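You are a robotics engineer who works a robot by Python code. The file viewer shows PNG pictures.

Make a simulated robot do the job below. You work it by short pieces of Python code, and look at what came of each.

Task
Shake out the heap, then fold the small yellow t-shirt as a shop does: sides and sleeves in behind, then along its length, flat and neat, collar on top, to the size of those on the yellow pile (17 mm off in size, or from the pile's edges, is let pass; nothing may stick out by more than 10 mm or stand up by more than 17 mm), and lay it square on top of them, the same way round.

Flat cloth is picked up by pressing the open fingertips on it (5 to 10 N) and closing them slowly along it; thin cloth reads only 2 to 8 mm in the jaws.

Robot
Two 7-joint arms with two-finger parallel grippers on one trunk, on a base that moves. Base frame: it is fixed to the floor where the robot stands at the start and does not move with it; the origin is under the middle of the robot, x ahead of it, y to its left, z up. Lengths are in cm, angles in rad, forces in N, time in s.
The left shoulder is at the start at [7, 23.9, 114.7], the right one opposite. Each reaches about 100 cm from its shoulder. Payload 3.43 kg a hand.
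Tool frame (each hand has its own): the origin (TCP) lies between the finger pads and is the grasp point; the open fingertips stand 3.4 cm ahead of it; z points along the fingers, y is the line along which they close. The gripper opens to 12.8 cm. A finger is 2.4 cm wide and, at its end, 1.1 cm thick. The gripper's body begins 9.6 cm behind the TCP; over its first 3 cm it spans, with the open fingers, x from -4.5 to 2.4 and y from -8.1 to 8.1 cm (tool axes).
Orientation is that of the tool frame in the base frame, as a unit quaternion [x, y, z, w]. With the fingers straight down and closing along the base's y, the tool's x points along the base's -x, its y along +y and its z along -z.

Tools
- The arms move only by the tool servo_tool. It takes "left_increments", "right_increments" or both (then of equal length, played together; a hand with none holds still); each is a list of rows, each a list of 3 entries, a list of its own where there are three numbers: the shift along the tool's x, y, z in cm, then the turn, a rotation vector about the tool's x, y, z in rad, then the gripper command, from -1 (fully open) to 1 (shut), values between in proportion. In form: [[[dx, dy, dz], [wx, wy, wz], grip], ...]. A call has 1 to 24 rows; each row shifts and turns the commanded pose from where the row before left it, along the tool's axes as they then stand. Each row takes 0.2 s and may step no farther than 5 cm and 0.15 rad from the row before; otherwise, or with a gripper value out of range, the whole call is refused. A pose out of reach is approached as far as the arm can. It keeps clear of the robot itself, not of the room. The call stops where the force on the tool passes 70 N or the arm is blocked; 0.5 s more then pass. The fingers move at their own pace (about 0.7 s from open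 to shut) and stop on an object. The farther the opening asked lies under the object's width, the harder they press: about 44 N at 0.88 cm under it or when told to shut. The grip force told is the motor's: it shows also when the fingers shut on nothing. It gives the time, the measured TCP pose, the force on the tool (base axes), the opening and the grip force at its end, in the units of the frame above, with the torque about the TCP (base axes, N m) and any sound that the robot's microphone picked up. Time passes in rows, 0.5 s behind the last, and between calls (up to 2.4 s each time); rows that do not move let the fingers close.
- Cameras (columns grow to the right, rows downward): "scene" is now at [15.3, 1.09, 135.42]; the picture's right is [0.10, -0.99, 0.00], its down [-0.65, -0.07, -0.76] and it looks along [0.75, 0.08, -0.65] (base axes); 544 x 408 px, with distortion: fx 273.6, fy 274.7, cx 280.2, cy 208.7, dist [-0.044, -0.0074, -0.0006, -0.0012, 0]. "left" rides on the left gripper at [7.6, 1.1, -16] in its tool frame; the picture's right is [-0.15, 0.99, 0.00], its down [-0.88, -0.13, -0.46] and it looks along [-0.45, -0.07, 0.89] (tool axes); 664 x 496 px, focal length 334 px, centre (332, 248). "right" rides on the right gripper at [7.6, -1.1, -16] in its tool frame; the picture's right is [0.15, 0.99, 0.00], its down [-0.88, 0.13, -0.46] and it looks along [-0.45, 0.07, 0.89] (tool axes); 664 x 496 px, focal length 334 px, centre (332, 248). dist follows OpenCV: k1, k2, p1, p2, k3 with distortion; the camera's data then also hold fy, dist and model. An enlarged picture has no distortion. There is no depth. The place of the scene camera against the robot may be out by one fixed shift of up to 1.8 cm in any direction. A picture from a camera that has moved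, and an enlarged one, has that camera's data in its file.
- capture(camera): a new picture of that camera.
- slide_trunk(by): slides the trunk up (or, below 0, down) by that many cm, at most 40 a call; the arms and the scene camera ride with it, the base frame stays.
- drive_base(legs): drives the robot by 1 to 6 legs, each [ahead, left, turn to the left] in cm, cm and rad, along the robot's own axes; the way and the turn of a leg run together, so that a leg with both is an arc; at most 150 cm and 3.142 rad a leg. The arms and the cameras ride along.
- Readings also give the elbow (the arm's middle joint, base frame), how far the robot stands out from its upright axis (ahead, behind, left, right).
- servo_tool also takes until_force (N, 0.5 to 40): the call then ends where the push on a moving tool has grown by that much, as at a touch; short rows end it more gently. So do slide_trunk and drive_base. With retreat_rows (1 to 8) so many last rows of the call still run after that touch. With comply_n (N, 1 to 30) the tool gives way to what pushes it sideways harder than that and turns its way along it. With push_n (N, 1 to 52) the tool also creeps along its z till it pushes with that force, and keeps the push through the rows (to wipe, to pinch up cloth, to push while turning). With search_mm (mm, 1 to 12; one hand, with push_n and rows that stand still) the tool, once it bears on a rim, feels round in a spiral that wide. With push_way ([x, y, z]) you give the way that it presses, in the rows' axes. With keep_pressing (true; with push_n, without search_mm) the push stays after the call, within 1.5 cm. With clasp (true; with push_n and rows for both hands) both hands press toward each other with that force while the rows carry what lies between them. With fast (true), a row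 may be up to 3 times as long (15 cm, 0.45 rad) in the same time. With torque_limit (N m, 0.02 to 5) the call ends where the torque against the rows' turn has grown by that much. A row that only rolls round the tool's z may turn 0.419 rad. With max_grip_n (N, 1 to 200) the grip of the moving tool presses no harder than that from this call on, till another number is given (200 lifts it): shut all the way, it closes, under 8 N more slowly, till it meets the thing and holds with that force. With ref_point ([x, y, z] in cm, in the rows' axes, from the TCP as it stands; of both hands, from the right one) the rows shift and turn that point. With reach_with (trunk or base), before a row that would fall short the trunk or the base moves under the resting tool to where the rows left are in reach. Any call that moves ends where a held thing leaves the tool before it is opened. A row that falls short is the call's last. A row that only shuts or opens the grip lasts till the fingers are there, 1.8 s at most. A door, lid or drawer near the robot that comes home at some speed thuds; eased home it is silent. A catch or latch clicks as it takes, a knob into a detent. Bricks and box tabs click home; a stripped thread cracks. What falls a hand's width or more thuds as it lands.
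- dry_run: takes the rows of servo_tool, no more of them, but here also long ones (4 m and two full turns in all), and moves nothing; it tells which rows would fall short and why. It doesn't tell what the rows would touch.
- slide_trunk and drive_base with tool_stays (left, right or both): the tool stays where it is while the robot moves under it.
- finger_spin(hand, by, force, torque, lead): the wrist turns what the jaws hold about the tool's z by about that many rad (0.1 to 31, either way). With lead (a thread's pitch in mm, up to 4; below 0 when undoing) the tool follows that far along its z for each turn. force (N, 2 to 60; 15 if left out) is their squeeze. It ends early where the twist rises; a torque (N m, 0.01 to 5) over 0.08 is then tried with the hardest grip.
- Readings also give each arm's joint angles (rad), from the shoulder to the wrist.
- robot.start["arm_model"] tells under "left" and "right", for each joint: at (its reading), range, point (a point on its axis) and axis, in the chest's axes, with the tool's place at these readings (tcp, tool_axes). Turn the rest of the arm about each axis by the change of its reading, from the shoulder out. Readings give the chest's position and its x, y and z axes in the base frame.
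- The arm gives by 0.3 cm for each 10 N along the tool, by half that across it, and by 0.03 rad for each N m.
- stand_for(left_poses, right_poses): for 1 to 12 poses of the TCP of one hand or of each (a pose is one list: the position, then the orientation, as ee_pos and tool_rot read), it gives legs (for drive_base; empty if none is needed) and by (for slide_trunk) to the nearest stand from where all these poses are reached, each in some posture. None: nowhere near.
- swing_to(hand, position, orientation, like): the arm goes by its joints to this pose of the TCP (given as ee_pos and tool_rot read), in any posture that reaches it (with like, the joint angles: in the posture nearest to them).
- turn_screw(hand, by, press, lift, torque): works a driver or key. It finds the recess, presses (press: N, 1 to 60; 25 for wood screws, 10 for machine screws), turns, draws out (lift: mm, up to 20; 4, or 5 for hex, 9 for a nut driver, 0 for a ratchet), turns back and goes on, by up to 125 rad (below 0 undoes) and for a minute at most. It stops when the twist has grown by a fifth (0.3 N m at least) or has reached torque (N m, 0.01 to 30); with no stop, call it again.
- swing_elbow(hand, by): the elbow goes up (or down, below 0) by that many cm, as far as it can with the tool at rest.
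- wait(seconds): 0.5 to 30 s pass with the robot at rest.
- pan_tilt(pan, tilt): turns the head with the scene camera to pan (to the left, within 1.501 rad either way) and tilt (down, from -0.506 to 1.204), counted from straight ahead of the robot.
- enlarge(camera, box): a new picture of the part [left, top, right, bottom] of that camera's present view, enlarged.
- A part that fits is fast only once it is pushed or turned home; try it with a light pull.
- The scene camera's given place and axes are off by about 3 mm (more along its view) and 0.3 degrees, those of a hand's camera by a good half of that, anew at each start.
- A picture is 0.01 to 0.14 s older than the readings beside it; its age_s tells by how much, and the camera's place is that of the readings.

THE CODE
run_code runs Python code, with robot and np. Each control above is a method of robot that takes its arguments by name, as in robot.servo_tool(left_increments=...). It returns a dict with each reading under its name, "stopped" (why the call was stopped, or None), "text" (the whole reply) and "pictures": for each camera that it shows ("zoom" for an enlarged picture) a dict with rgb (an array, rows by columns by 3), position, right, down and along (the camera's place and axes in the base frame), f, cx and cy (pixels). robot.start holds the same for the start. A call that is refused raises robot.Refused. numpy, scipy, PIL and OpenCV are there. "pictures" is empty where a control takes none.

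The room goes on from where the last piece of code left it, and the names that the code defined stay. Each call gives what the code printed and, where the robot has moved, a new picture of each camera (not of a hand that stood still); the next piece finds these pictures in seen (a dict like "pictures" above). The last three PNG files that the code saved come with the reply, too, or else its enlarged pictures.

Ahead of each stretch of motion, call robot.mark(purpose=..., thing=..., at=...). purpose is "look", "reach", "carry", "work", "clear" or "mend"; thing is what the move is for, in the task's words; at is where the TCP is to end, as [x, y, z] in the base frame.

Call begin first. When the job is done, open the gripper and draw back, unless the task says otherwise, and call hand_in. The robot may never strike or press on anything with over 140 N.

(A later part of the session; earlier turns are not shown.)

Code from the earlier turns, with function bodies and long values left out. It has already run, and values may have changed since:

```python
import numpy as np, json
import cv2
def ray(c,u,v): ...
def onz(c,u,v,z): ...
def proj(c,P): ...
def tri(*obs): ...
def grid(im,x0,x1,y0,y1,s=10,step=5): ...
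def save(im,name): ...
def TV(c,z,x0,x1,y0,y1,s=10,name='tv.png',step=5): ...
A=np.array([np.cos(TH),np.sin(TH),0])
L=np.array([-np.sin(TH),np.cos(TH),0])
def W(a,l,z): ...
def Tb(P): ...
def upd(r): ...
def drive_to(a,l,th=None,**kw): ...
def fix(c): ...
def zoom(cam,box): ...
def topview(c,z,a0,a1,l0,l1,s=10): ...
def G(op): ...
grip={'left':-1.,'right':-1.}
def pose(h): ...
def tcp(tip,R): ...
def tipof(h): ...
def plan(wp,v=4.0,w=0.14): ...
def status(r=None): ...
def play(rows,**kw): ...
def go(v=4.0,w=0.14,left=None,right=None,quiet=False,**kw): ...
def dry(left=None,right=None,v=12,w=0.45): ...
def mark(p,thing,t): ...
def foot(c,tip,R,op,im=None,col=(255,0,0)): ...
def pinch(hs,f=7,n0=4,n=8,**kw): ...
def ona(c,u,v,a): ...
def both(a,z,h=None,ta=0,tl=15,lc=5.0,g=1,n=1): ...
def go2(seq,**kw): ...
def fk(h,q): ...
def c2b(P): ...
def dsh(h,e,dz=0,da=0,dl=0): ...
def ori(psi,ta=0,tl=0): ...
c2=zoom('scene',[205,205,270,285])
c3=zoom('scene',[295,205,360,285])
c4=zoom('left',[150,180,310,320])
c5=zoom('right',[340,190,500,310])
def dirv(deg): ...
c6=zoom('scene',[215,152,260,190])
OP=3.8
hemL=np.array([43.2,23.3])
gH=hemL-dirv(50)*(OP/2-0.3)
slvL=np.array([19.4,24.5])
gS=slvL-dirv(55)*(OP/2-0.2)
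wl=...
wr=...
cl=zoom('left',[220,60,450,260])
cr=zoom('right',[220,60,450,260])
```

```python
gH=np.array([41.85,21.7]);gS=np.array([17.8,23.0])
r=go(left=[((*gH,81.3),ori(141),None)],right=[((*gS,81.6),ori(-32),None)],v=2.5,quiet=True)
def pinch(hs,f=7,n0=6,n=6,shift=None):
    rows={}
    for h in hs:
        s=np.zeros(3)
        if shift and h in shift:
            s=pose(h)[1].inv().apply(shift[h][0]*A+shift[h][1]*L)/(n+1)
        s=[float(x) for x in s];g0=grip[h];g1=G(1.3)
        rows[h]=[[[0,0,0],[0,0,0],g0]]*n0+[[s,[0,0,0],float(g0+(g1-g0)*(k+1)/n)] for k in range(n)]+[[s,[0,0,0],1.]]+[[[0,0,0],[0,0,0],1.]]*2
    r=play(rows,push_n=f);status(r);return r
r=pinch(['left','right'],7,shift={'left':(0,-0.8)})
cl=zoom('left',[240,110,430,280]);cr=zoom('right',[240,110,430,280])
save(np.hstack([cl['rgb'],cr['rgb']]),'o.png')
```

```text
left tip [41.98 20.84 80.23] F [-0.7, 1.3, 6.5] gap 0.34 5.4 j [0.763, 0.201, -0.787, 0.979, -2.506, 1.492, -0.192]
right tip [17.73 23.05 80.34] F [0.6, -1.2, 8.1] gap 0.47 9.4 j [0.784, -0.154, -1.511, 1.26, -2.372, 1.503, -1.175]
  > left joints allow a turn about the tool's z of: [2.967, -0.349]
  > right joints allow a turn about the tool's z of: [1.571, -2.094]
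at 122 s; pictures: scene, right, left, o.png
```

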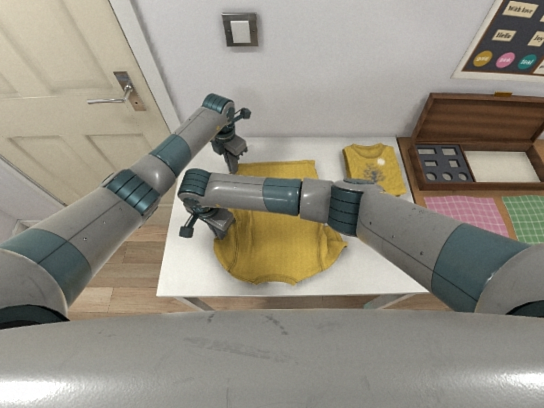

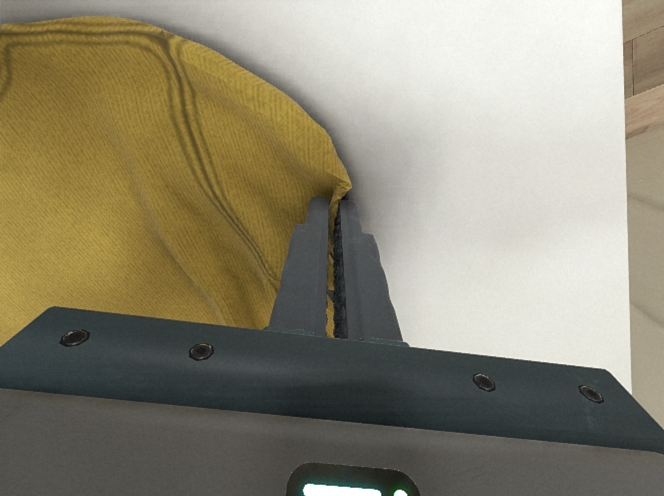

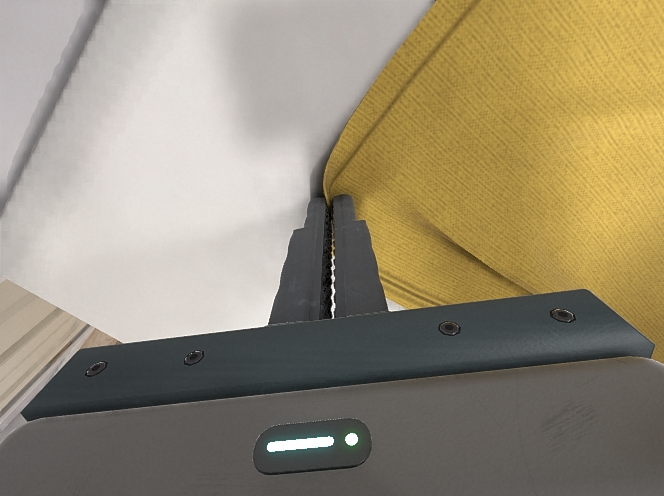

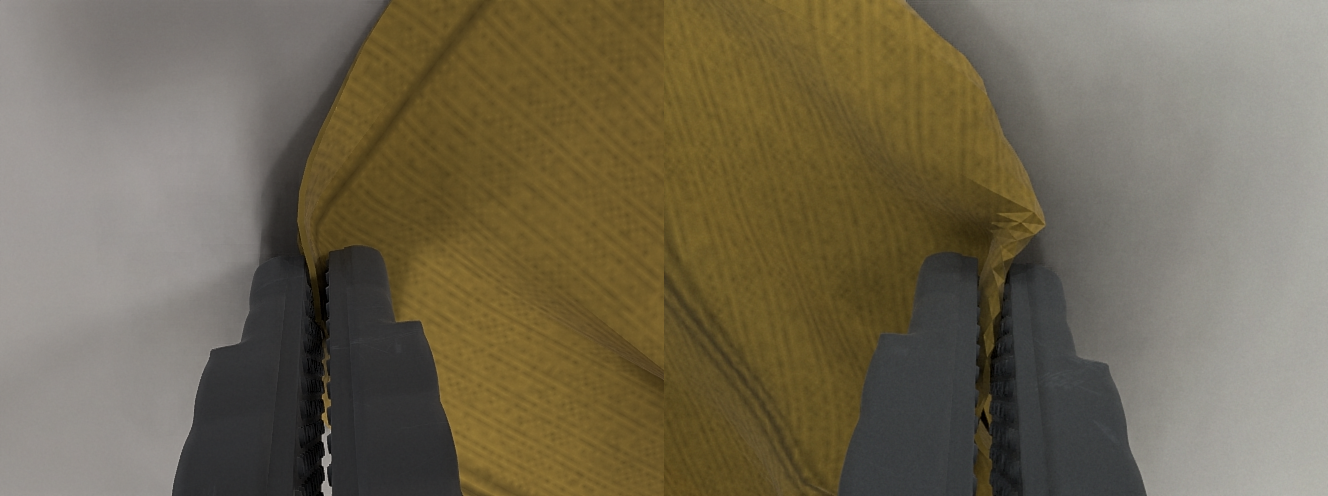

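```python
mark('work','fold the left side and sleeve of the yellow t-shirt in',(13.5,2,81))
r=go(left=[((42.3,20.8,81.5),ori(146),1,2),((42.4,20.6,82),ori(150),1,3)],right=[((16.5,25.5,82.5),ori(-15),1,2),((14.3,28,84),ori(5),1,3)],v=2)
c1=zoom('scene',[170,140,370,300]);TV(c1,80.4,-2,50,-20,34,16,step=2);
```

```text
left tip [42.25 20.62 81.7 ] F [0.0, 0.3, 0.2] gap 0.34 5.9 j [0.894, 0.29, -1.121, 1.021, -2.234, 1.407, 0.117]
right tip [14.31 27.98 83.76] F [0.9, -1.0, 0.0] gap 0.43 7.7 j [0.871, -0.25, -1.625, 1.278, -2.258, 1.504, -1.655]
  > left joints allow a turn about the tool's z of: [3.142, -0.175]
  > right joints allow a turn about the tool's z of: [1.222, -1.396]
at 125 s; pictures: scene, right, left, tv.png
```

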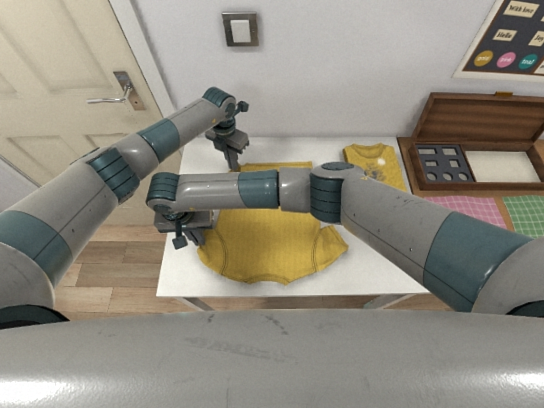

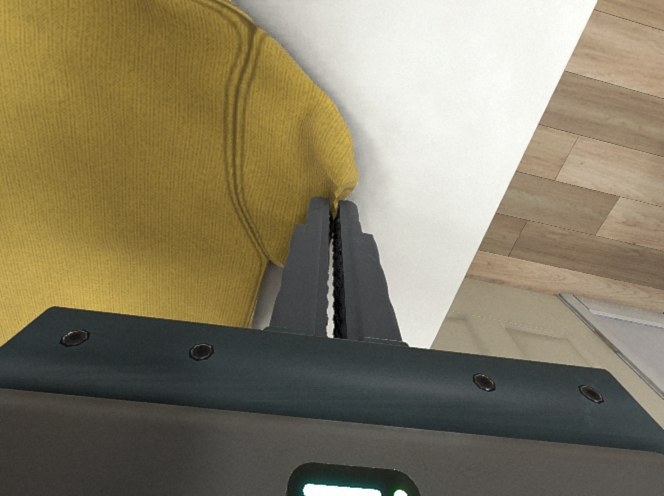

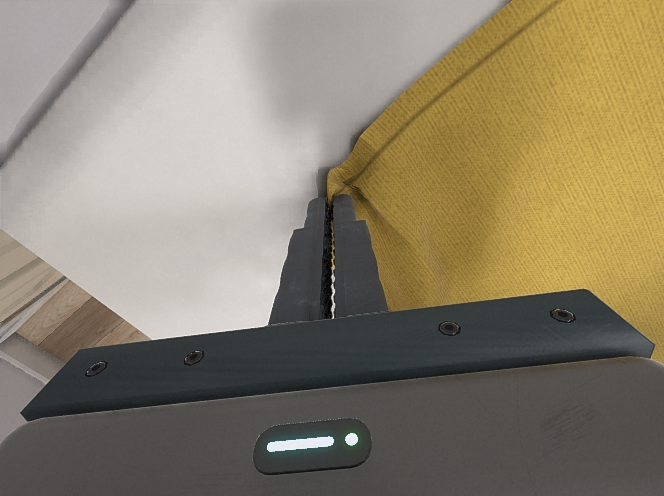

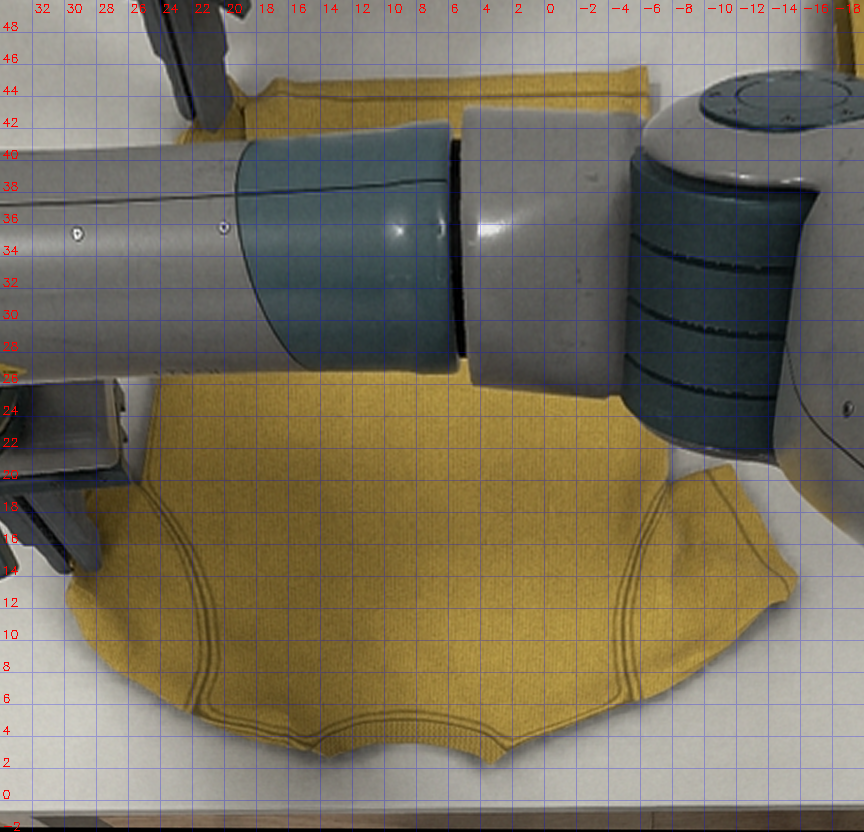

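```python
def arc(a0,a1,lf,r,zend,psi0,psi1,tlend,ths,sgn=1,k=0.88,zb=80.3,ta=0):
    out=[]
    for th in ths:
        t=np.radians(th);f=(th-ths[0]+20)/(180-ths[0]+20)
        z=zb+k*r*np.sin(t);z=max(z,zend)+0.5*np.sin(t)
        out.append(((a0+(a1-a0)*f,lf+sgn*r*np.cos(t),z),ori(psi0+(psi1-psi0)*f,ta*f,tlend*max(0,(th-70)/110)),1,2))
    return out
ths=[45,70,95,120,145,165,180]
wl=arc(42.6,43.0,17.65,4.0,81.3,150,219,0,ths)
wr=arc(14.3,14.3,17.1,11.4,81.7,5,-5,25,ths)
d=dry(left=wl,right=wr)
if 'every row' in d['text']:
    r=go(left=wl,right=wr,v=2.6)
    c1=zoom('scene',[170,140,370,300]);TV(c1,80.6,-2,50,-20,34,16,step=2);
```

```text
14 rows: every row is in reach
left tip [43.01 13.68 81.33] F [-0.3, -0.2, 0.3] gap 0.31 4.7 j [0.859, 0.113, -0.965, 0.894, -2.417, 1.445, 1.29]
right tip [14.42  5.74 81.65] F [2.4, 1.5, -0.9] gap 0.41 6.8 j [0.691, 0.524, -1.475, 1.885, -2.304, 1.038, -1.724]
  > left joints allow a turn about the tool's z of: [4.363, -1.92]
  > right joints allow a turn about the tool's z of: [5.76, -2.443]
at 129 s; pictures: scene, right, left, tv.png
```

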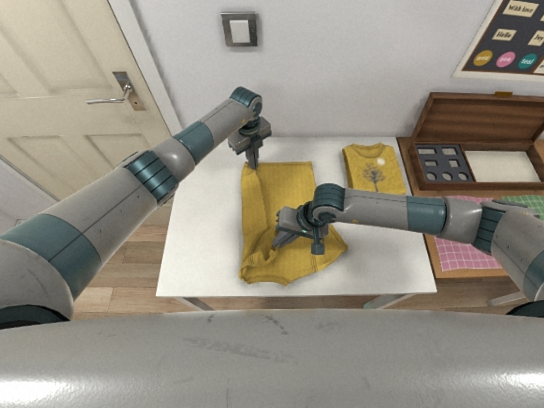

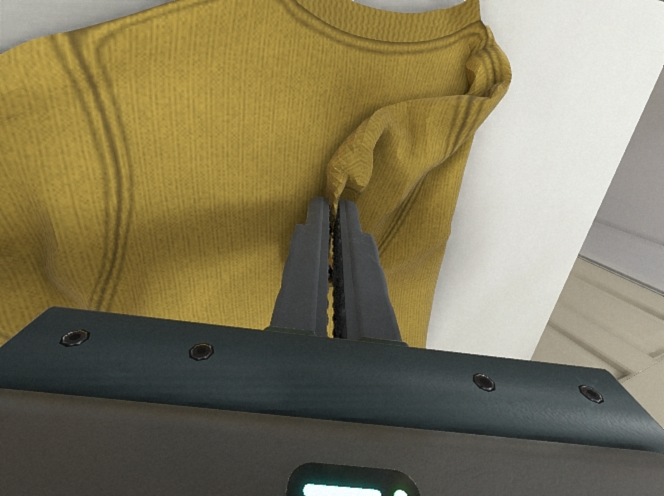

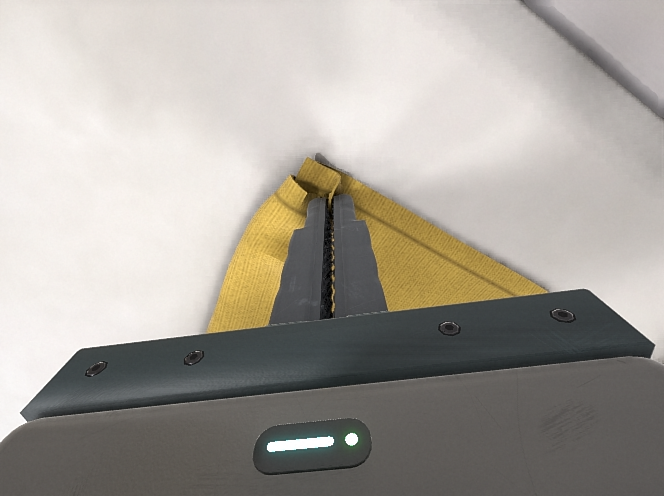

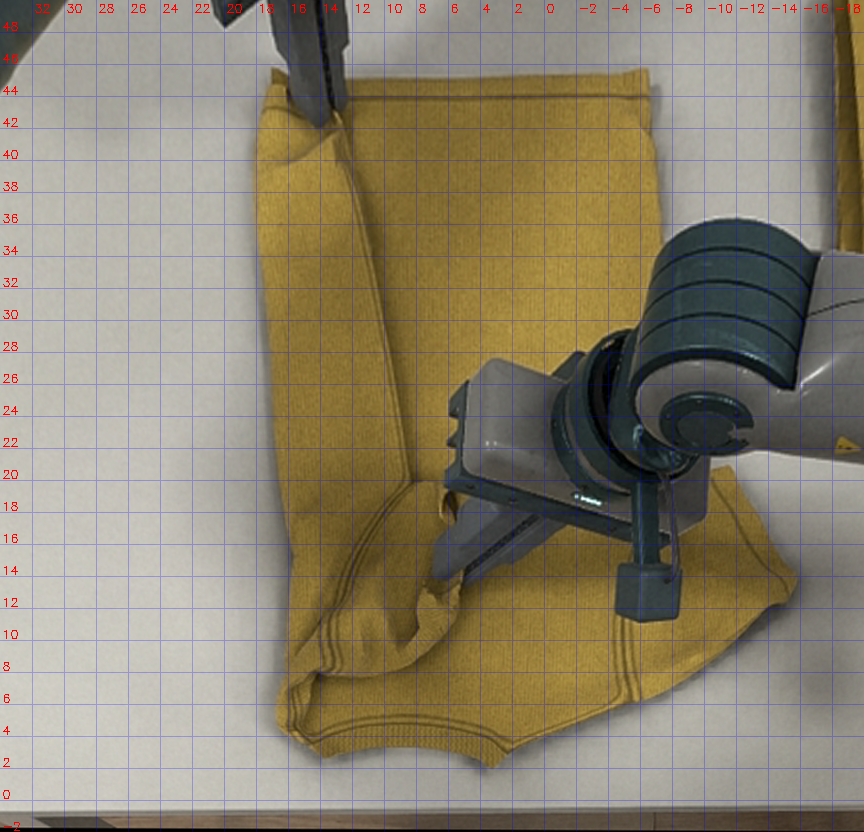

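```python
c2=zoom('scene',[230,225,300,292]);cr=zoom('right',[300,0,530,230]);cl=zoom('left',[230,130,400,260])
```

```text
at 129 s; pictures: 157_zoom.png, 158_zoom.png, 159_zoom.png
```

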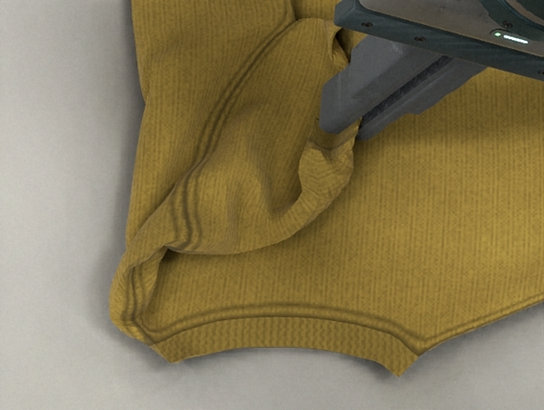

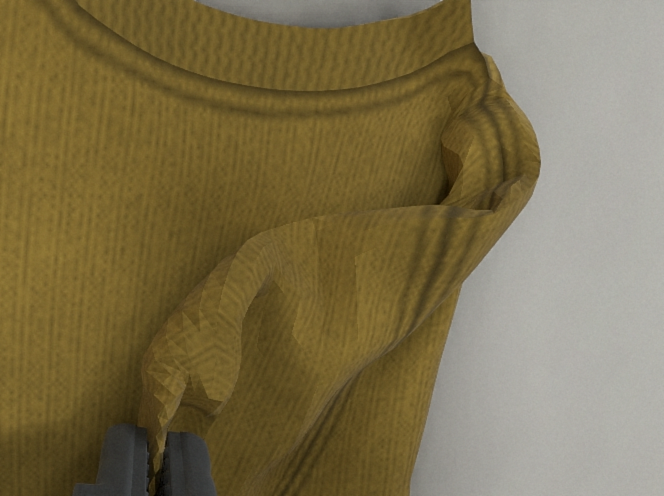

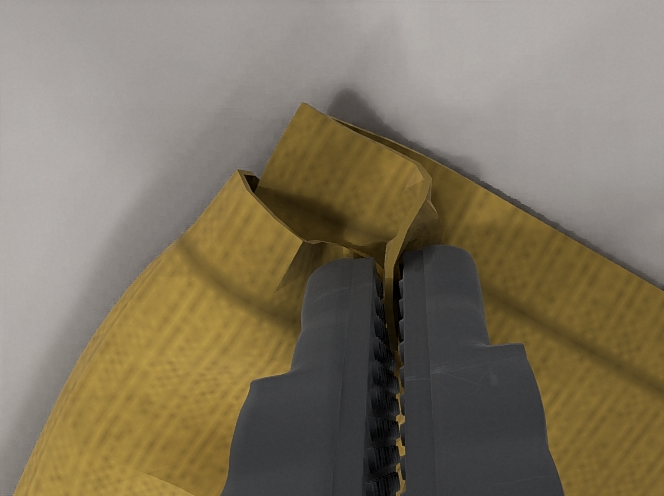

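```python
for n,o in {'armtop':((c2,183,250),(cr,440,206)),'seam mid':((c2,133,290),(cr,498,130)),'junction':((c2,148,335),(cr,472,55)),'slv edge':((c2,300,232),(cr,245,240)),'curl':((c2,303,150),(cr,215,400))}.items():
    X,e=tri(*o);print(n,Tb(X),e)
```

```text
armtop [ 7.25 13.11 83.06] [0.07, 0.07]
seam mid [ 5.42 15.34 82.43] [0.07, 0.07]
junction [ 3.64 14.67 81.5 ] [0.02, 0.02]
slv edge [ 8.35  7.76 82.02] [0.04, 0.04]
curl [12.63  7.68 81.51] [0.1, 0.1]
at 129 s; pictures: none, as the robot has not moved
```

```python
r=go(left=[((42.9,13.0,81.3),None,1,4)],right=[((12.3,5.4,81.6),ori(5,0,25),1,4)],v=2)
c2=zoom('scene',[230,225,300,292]);cr=zoom('right',[300,0,560,230])
c1=zoom('scene',[170,140,370,300]);TV(c1,80.6,-2,50,-20,34,16,step=2);save(np.hstack([c2['rgb'],cv2.resize(cr['rgb'],(500,c2['rgb'].shape[0]))]),'o.png')
```

```text
left tip [42.93 13.   81.24] F [-0.9, -0.1, 0.1] gap 0.32 4.6 j [0.86, 0.101, -0.969, 0.883, -2.421, 1.442, 1.295]
right tip [12.33  5.42 81.56] F [3.6, 2.4, -0.5] gap 0.41 6.9 j [0.7, 0.539, -1.529, 1.932, -2.346, 1.028, -1.827]
  > left joints allow a turn about the tool's z of: [4.363, -1.92]
  > right joints allow a turn about the tool's z of: [5.934, -2.269]
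at 131 s; pictures: scene, right, left, tv.png, o.png
```

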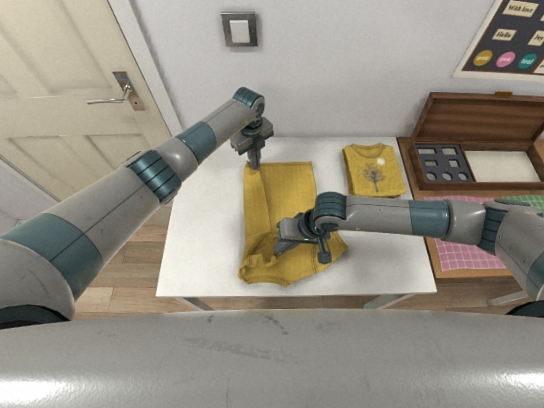

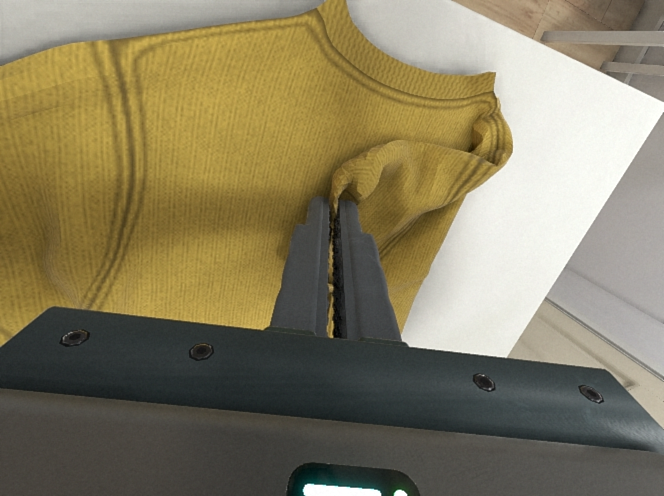

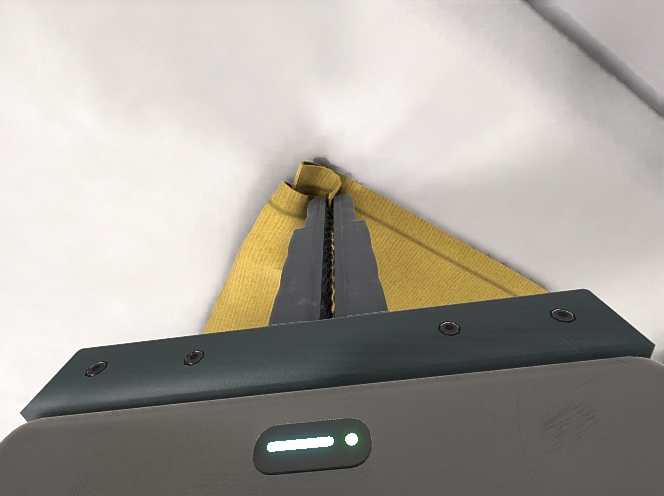

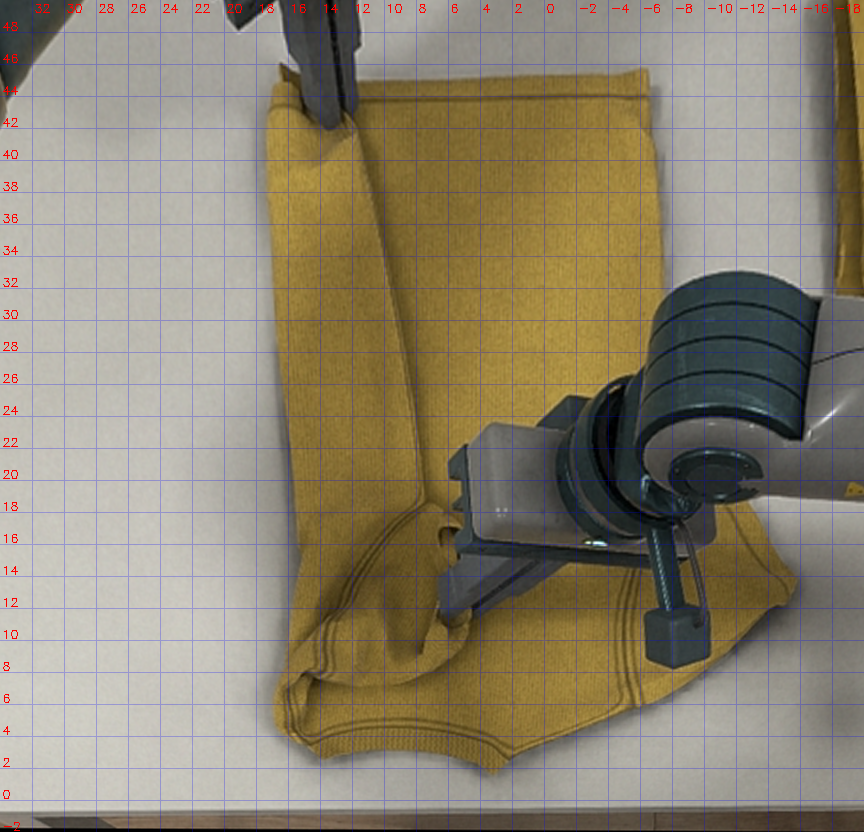

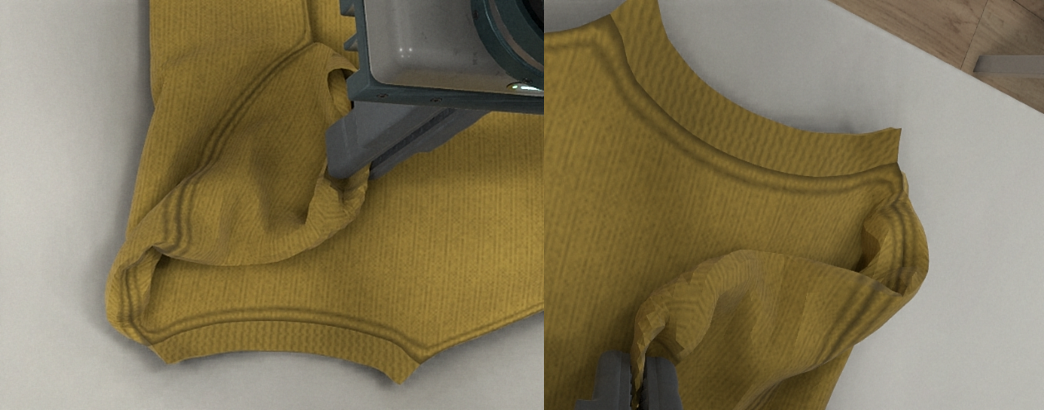

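```python
r=go(left=[((43,13.6,81.8),None,1,3),((43,13.8,81.8),None,1,2),((43,13.3,81.2),None,1,3)],
     right=[((14,9,85.5),ori(0,0,15),1,3),((14.6,10.5,86.5),ori(-5,0,15),1,2),((15.0,7.0,81.6),ori(-15,0,25),1,4)],v=2)
c2=zoom('scene',[230,225,300,292]);cr=zoom('right',[300,0,560,230])
c1=zoom('scene',[170,140,370,300]);TV(c1,80.6,-2,50,-20,34,16,step=2);save(np.hstack([c2['rgb'],cv2.resize(cr['rgb'],(500,c2['rgb'].shape[0]))]),'o.png')
```

```text
left tip [43.02 13.36 81.21] F [-0.4, 0.1, 0.2] gap 0.31 5.1 j [0.86, 0.106, -0.969, 0.883, -2.417, 1.44, 1.292]
right tip [14.91  7.   81.68] F [2.8, 1.9, -0.8] gap 0.41 7.0 j [0.661, 0.485, -1.424, 1.862, -2.314, 1.087, -1.571]
  > left joints allow a turn about the tool's z of: [4.363, -1.92]
  > right joints allow a turn about the tool's z of: [5.585, -2.618]
at 133 s; pictures: scene, right, left, tv.png, o.png
```

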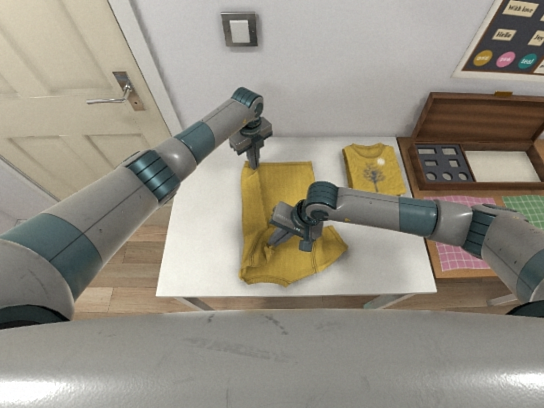

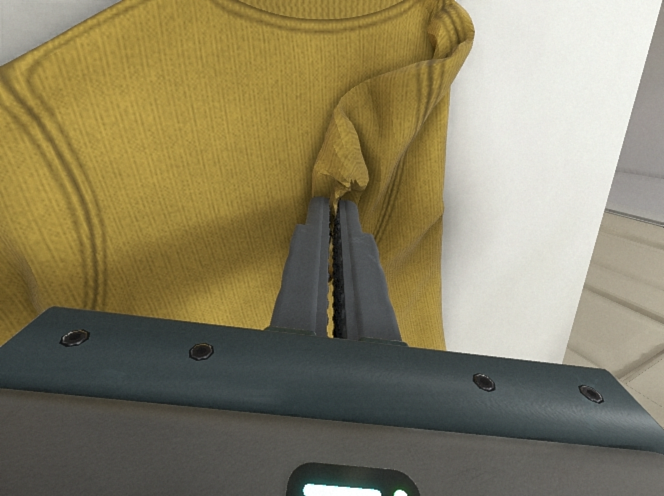

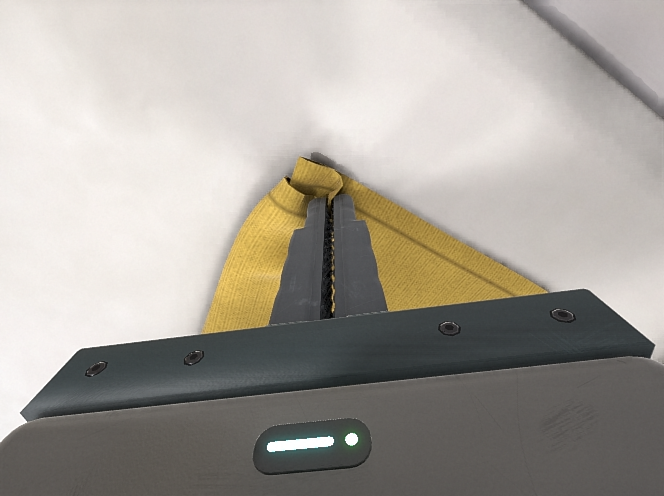

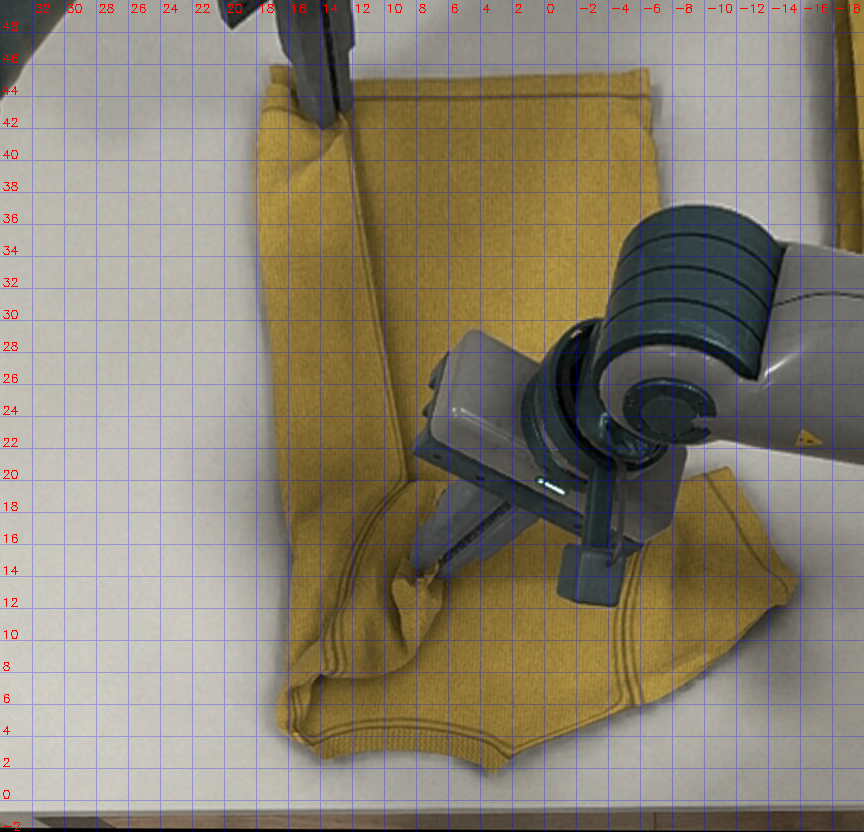

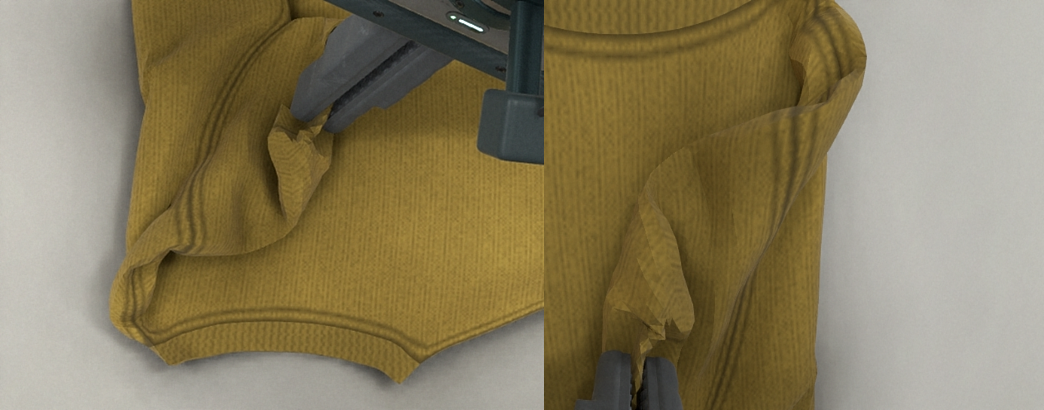

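```python
mark('clear','left side of the yellow t-shirt',(13,0,90))
wl=[((43.1,13.2,81.3),None,G(2.2),1),(None,None,G(2.2),2),((45.2,10.8,81.4),ori(219,6,0),G(2.2),4),((44.5,9,89),ori(205,12,0),G(3),3)]
wr=[((15,6.6,82.0),None,G(2.4),1),(None,None,G(2.4),2),((14.5,2.2,81.9),None,G(2.4),4),((13,-2,90),ori(-15,0,15),G(3),3)]
d=dry(left=wl,right=wr)
if 'every row' in d['text']:
    r=go(left=wl,right=wr,v=3)
    c2=zoom('scene',[230,215,300,292]);cr=zoom('right',[300,0,620,260])
    c1=zoom('scene',[170,140,370,300]);TV(c1,80.6,-2,50,-20,34,16,step=2);save(np.hstack([c2['rgb'],cv2.resize(cr['rgb'],(560,c2['rgb'].shape[0]))]),'o.png')
```

```text
10 rows: every row is in reach
left tip [44.48  8.99 88.99] F [-0.7, -0.8, -0.3] gap 3.11 0.1 j [0.883, 0.169, -1.051, 1.225, -2.487, 1.489, 1.29]
right tip [13.   -2.07 89.92] F [1.1, 0.7, -0.9] gap 3.01 0.1 j [0.778, 0.635, -1.415, 2.168, -2.253, 1.379, -1.428]
  > left joints allow a turn about the tool's z of: [4.538, -1.92]
  > right joints allow a turn about the tool's z of: [5.061, -2.443]
at 136 s; pictures: scene, right, left, tv.png, o.png
```

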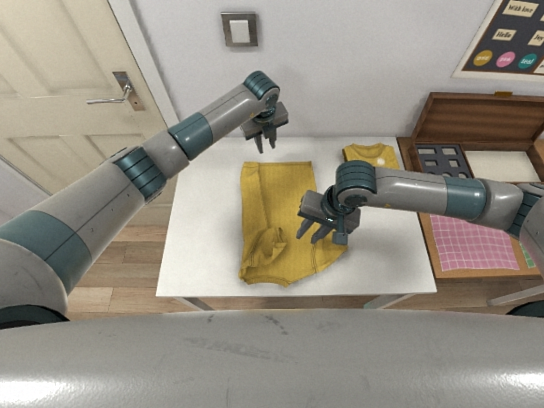

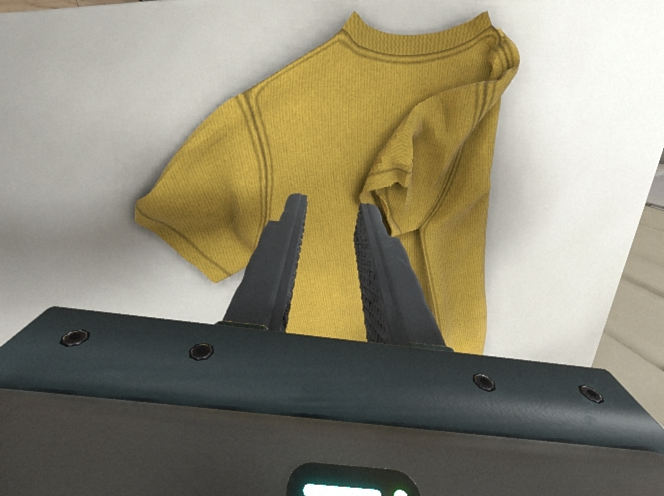

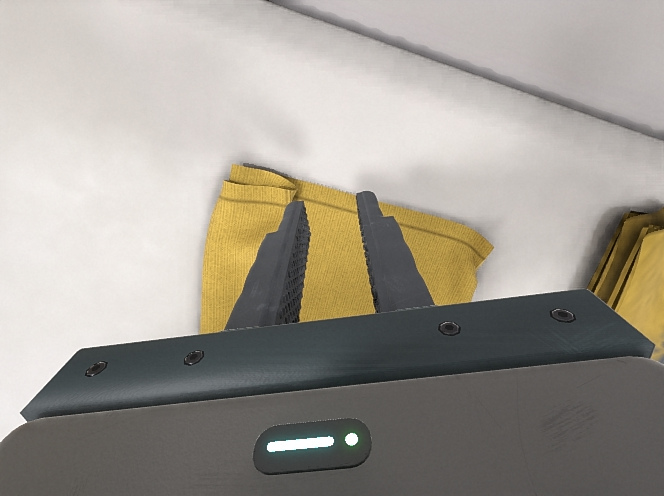

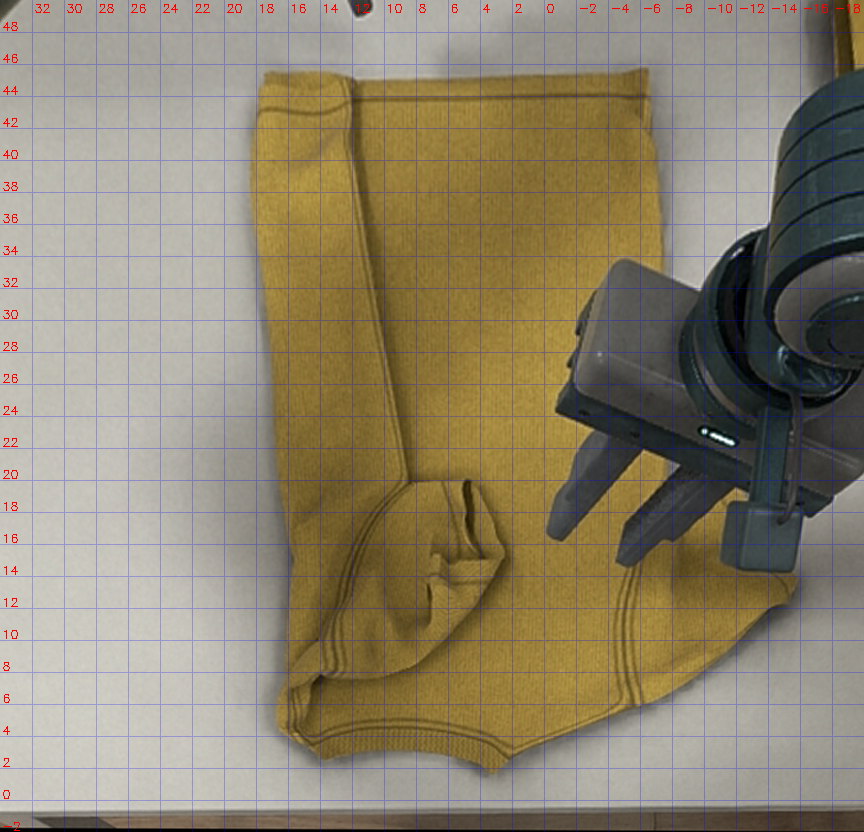

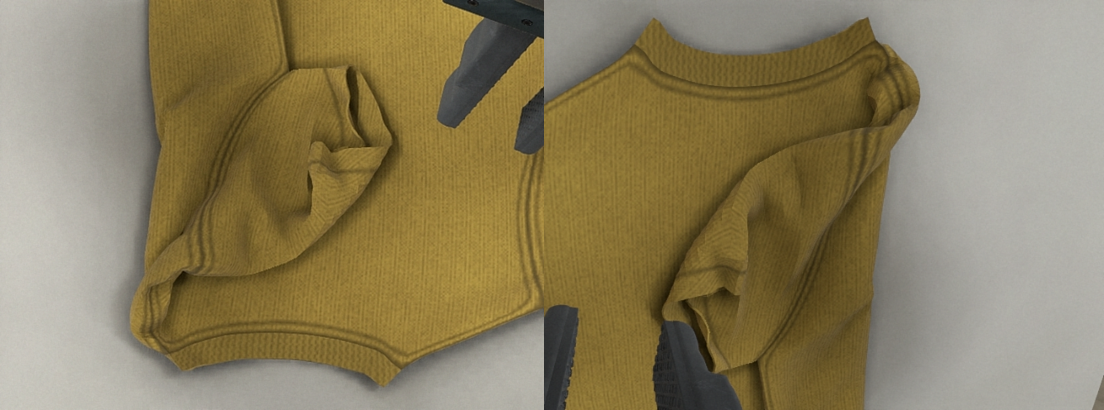

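```python
from scipy import ndimage as ndi
def sweep(cams,a0,a1,l0,l1,zs,s=20,win=0.45):
    sc=[]
    for z in zs:
        fs=[]
        for c in cams:
            g=topview(c,z,a0,a1,l0,l1,s).astype(np.float32).mean(2)
            valid=g>0
            g=np.log(g+5);g=ndi.gaussian_filter(g,0.9)-ndi.gaussian_filter(g,0.3*s)
            fs.append((g,valid))
        t=0;n=0
        for i in range(len(fs)):
            for j in range(i):
                x,y=fs[i][0],fs[j][0];f=lambda u:ndi.gaussian_filter(u,win*s)
                t=t+f(x*y)/np.sqrt(f(x*x)*f(y*y)+1e-9);n+=1
        sc.append(t/n)
    sc=np.array(sc);k=sc.argmax(0)
    return np.array(zs)[k],sc.max(0)
def hshow(H,Q,a0,a1,l0,l1,s=20,z0=80,z1=84,q=0.3):
    im=cv2.applyColorMap(np.clip((H-z0)/(z1-z0)*255,0,255).astype(np.uint8),cv2.COLORMAP_JET)[...,::-1].copy()
    im[Q<q]=128
    im=grid(im,a0,a1,l0,l1,s,2)
    for a in np.arange(np.ceil(a0/2)*2+1,a1,2):
        for l in np.arange(np.ceil(l0/2)*2+1,l1,2):
            r_,c_=int((a1-a)*s),int((l1-l)*s)
            if Q[r_,c_]>q: cv2.putText(im,'%.1f'%(H[r_,c_]-80),(c_-11,r_+4),0,.38,(0,0,0) if 1<H[r_,c_]-z0<(z1-z0)*.8 else (255,255,255),1)
    return im
box=(0,24,-2,20)
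H,Q=sweep([c2,cr],*box,np.arange(79.8,84.5,0.1),s=24)
save(np.hstack([hshow(H,Q,*box,s=24),TV(c2,81.5,*box,24,step=2)]),'o.png')
```

```text
at 136 s; pictures: tv.png, o.png
```

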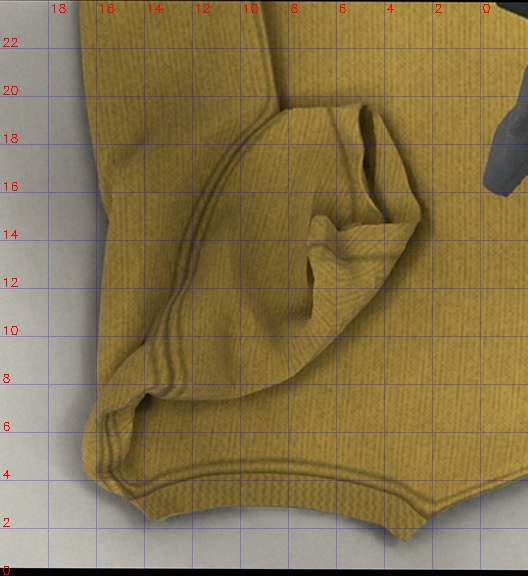

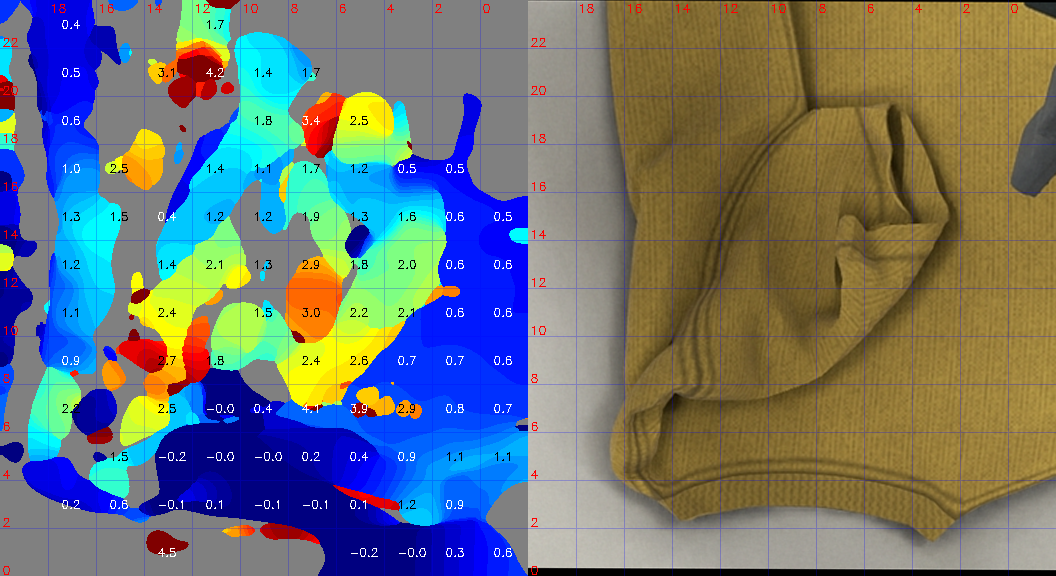

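```python
mark('work','smooth the folded-in sleeve of the yellow t-shirt',(8.5,0.5,82))
wr=[((13.4,9.3,87),ori(-34,0,5),G(0.6),3),((13.3,9.5,81.7),ori(-34),G(0.6),3),((11.3,4.5,81.6),None,None,4),((9.3,0.3,81.5),None,None,4),((10,-4,89),ori(-25,0,10),G(3),3)]
r=go(right=wr,v=3)
c2=zoom('scene',[230,215,300,292]);cr=zoom('right',[300,0,620,260])
c1=zoom('scene',[170,140,370,300]);TV(c1,80.6,-2,50,-20,34,16,step=2);save(np.hstack([c2['rgb'],cv2.resize(cr['rgb'],(560,c2['rgb'].shape[0]))]),'o.png')
```

```text
left tip [44.44  8.96 89.03] F [-0.7, -0.7, 0.2] gap 3.11 0.0 j [0.883, 0.169, -1.051, 1.227, -2.487, 1.491, 1.292]
right tip [10.06 -4.04 88.99] F [0.7, 0.4, -0.3] gap 2.95 0.1 j [0.747, 0.641, -1.445, 2.224, -2.311, 1.47, -1.203]
  > right joints allow a turn about the tool's z of: [4.887, -2.618]
at 142 s; pictures: scene, right, tv.png, o.png
```

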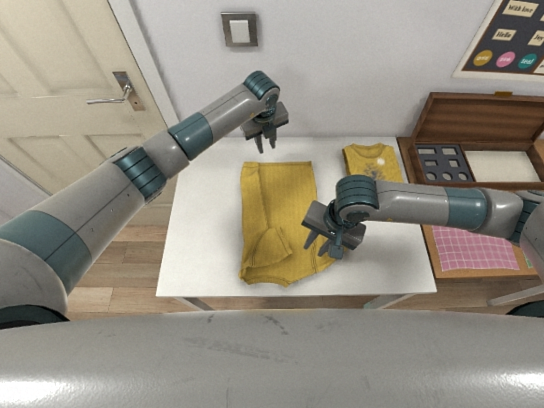

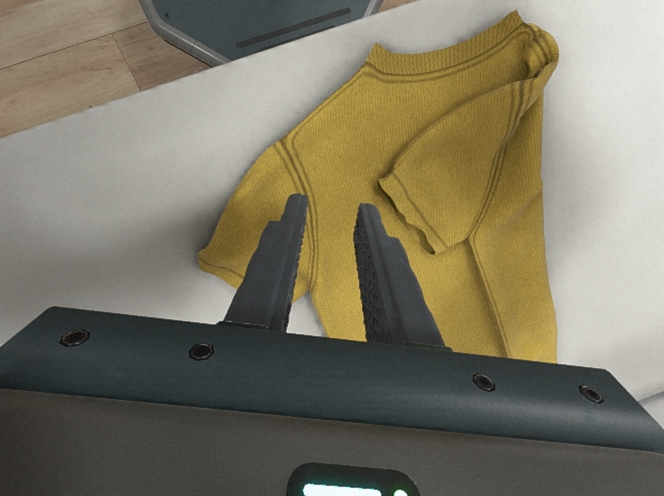

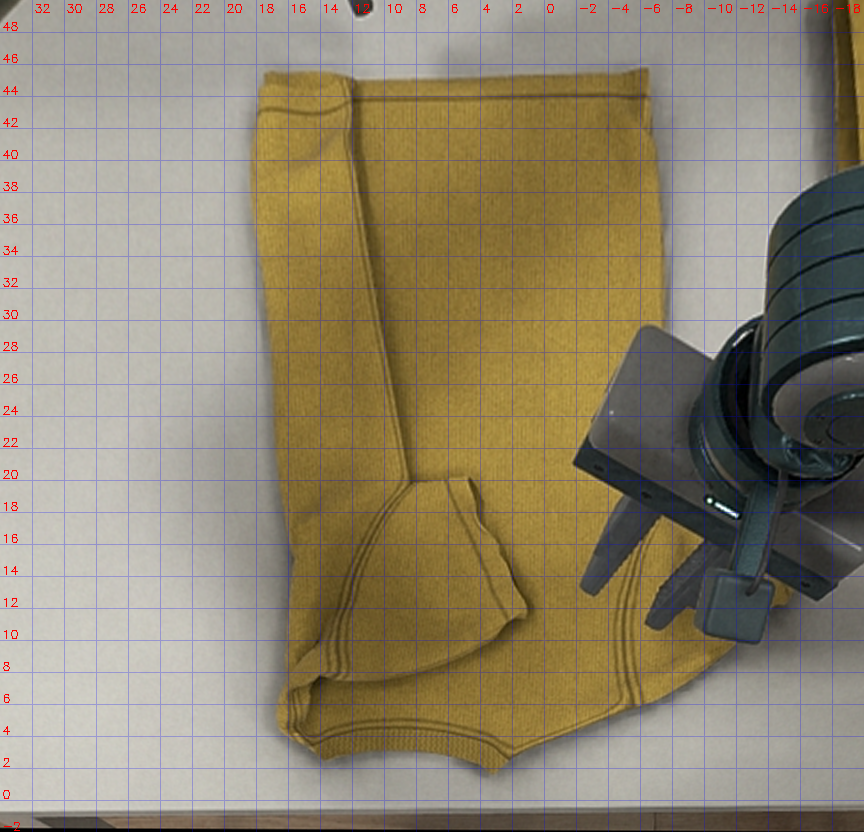

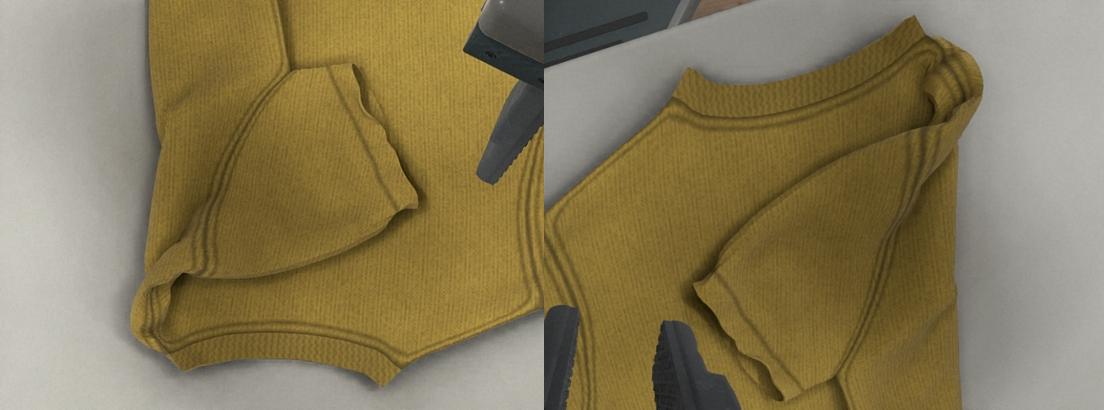

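```python
mark('work','smooth the folded shoulder of the yellow t-shirt',(5.8,11,81.1))
wr=[((10.5,14,87),ori(-45,0,0),G(0.8),4),((9.6,14.6,82.2),None,G(0.8),3),((8.2,13.6,81.2),None,None,3),((6.2,11.2,81.1),None,None,5),((6.2,11.2,81.1),None,None,1),((7,8,86),None,G(1.5),3),((10,-3,90),ori(-30,0,10),G(3),3)]
r=go(right=wr,v=3.5)
c2=zoom('scene',[230,215,300,292]);cr=zoom('right',[300,0,620,260])
c1=zoom('scene',[170,140,370,300]);TV(c1,80.6,-2,50,-20,34,16,step=2);save(np.hstack([c2['rgb'],cv2.resize(cr['rgb'],(560,c2['rgb'].shape[0]))]),'o.png')
```

```text
left tip [44.43  8.96 89.02] F [-0.4, -0.4, -0.3] gap 3.11 0.2 j [0.883, 0.169, -1.051, 1.225, -2.489, 1.487, 1.292]
right tip [ 9.93 -3.04 89.98] F [0.6, 0.5, -0.6] gap 3.02 0.1 j [0.862, 0.618, -1.567, 2.232, -2.281, 1.428, -1.026]
  > right joints allow a turn about the tool's z of: [4.712, -2.618]
at 148 s; pictures: scene, right, tv.png, o.png
```

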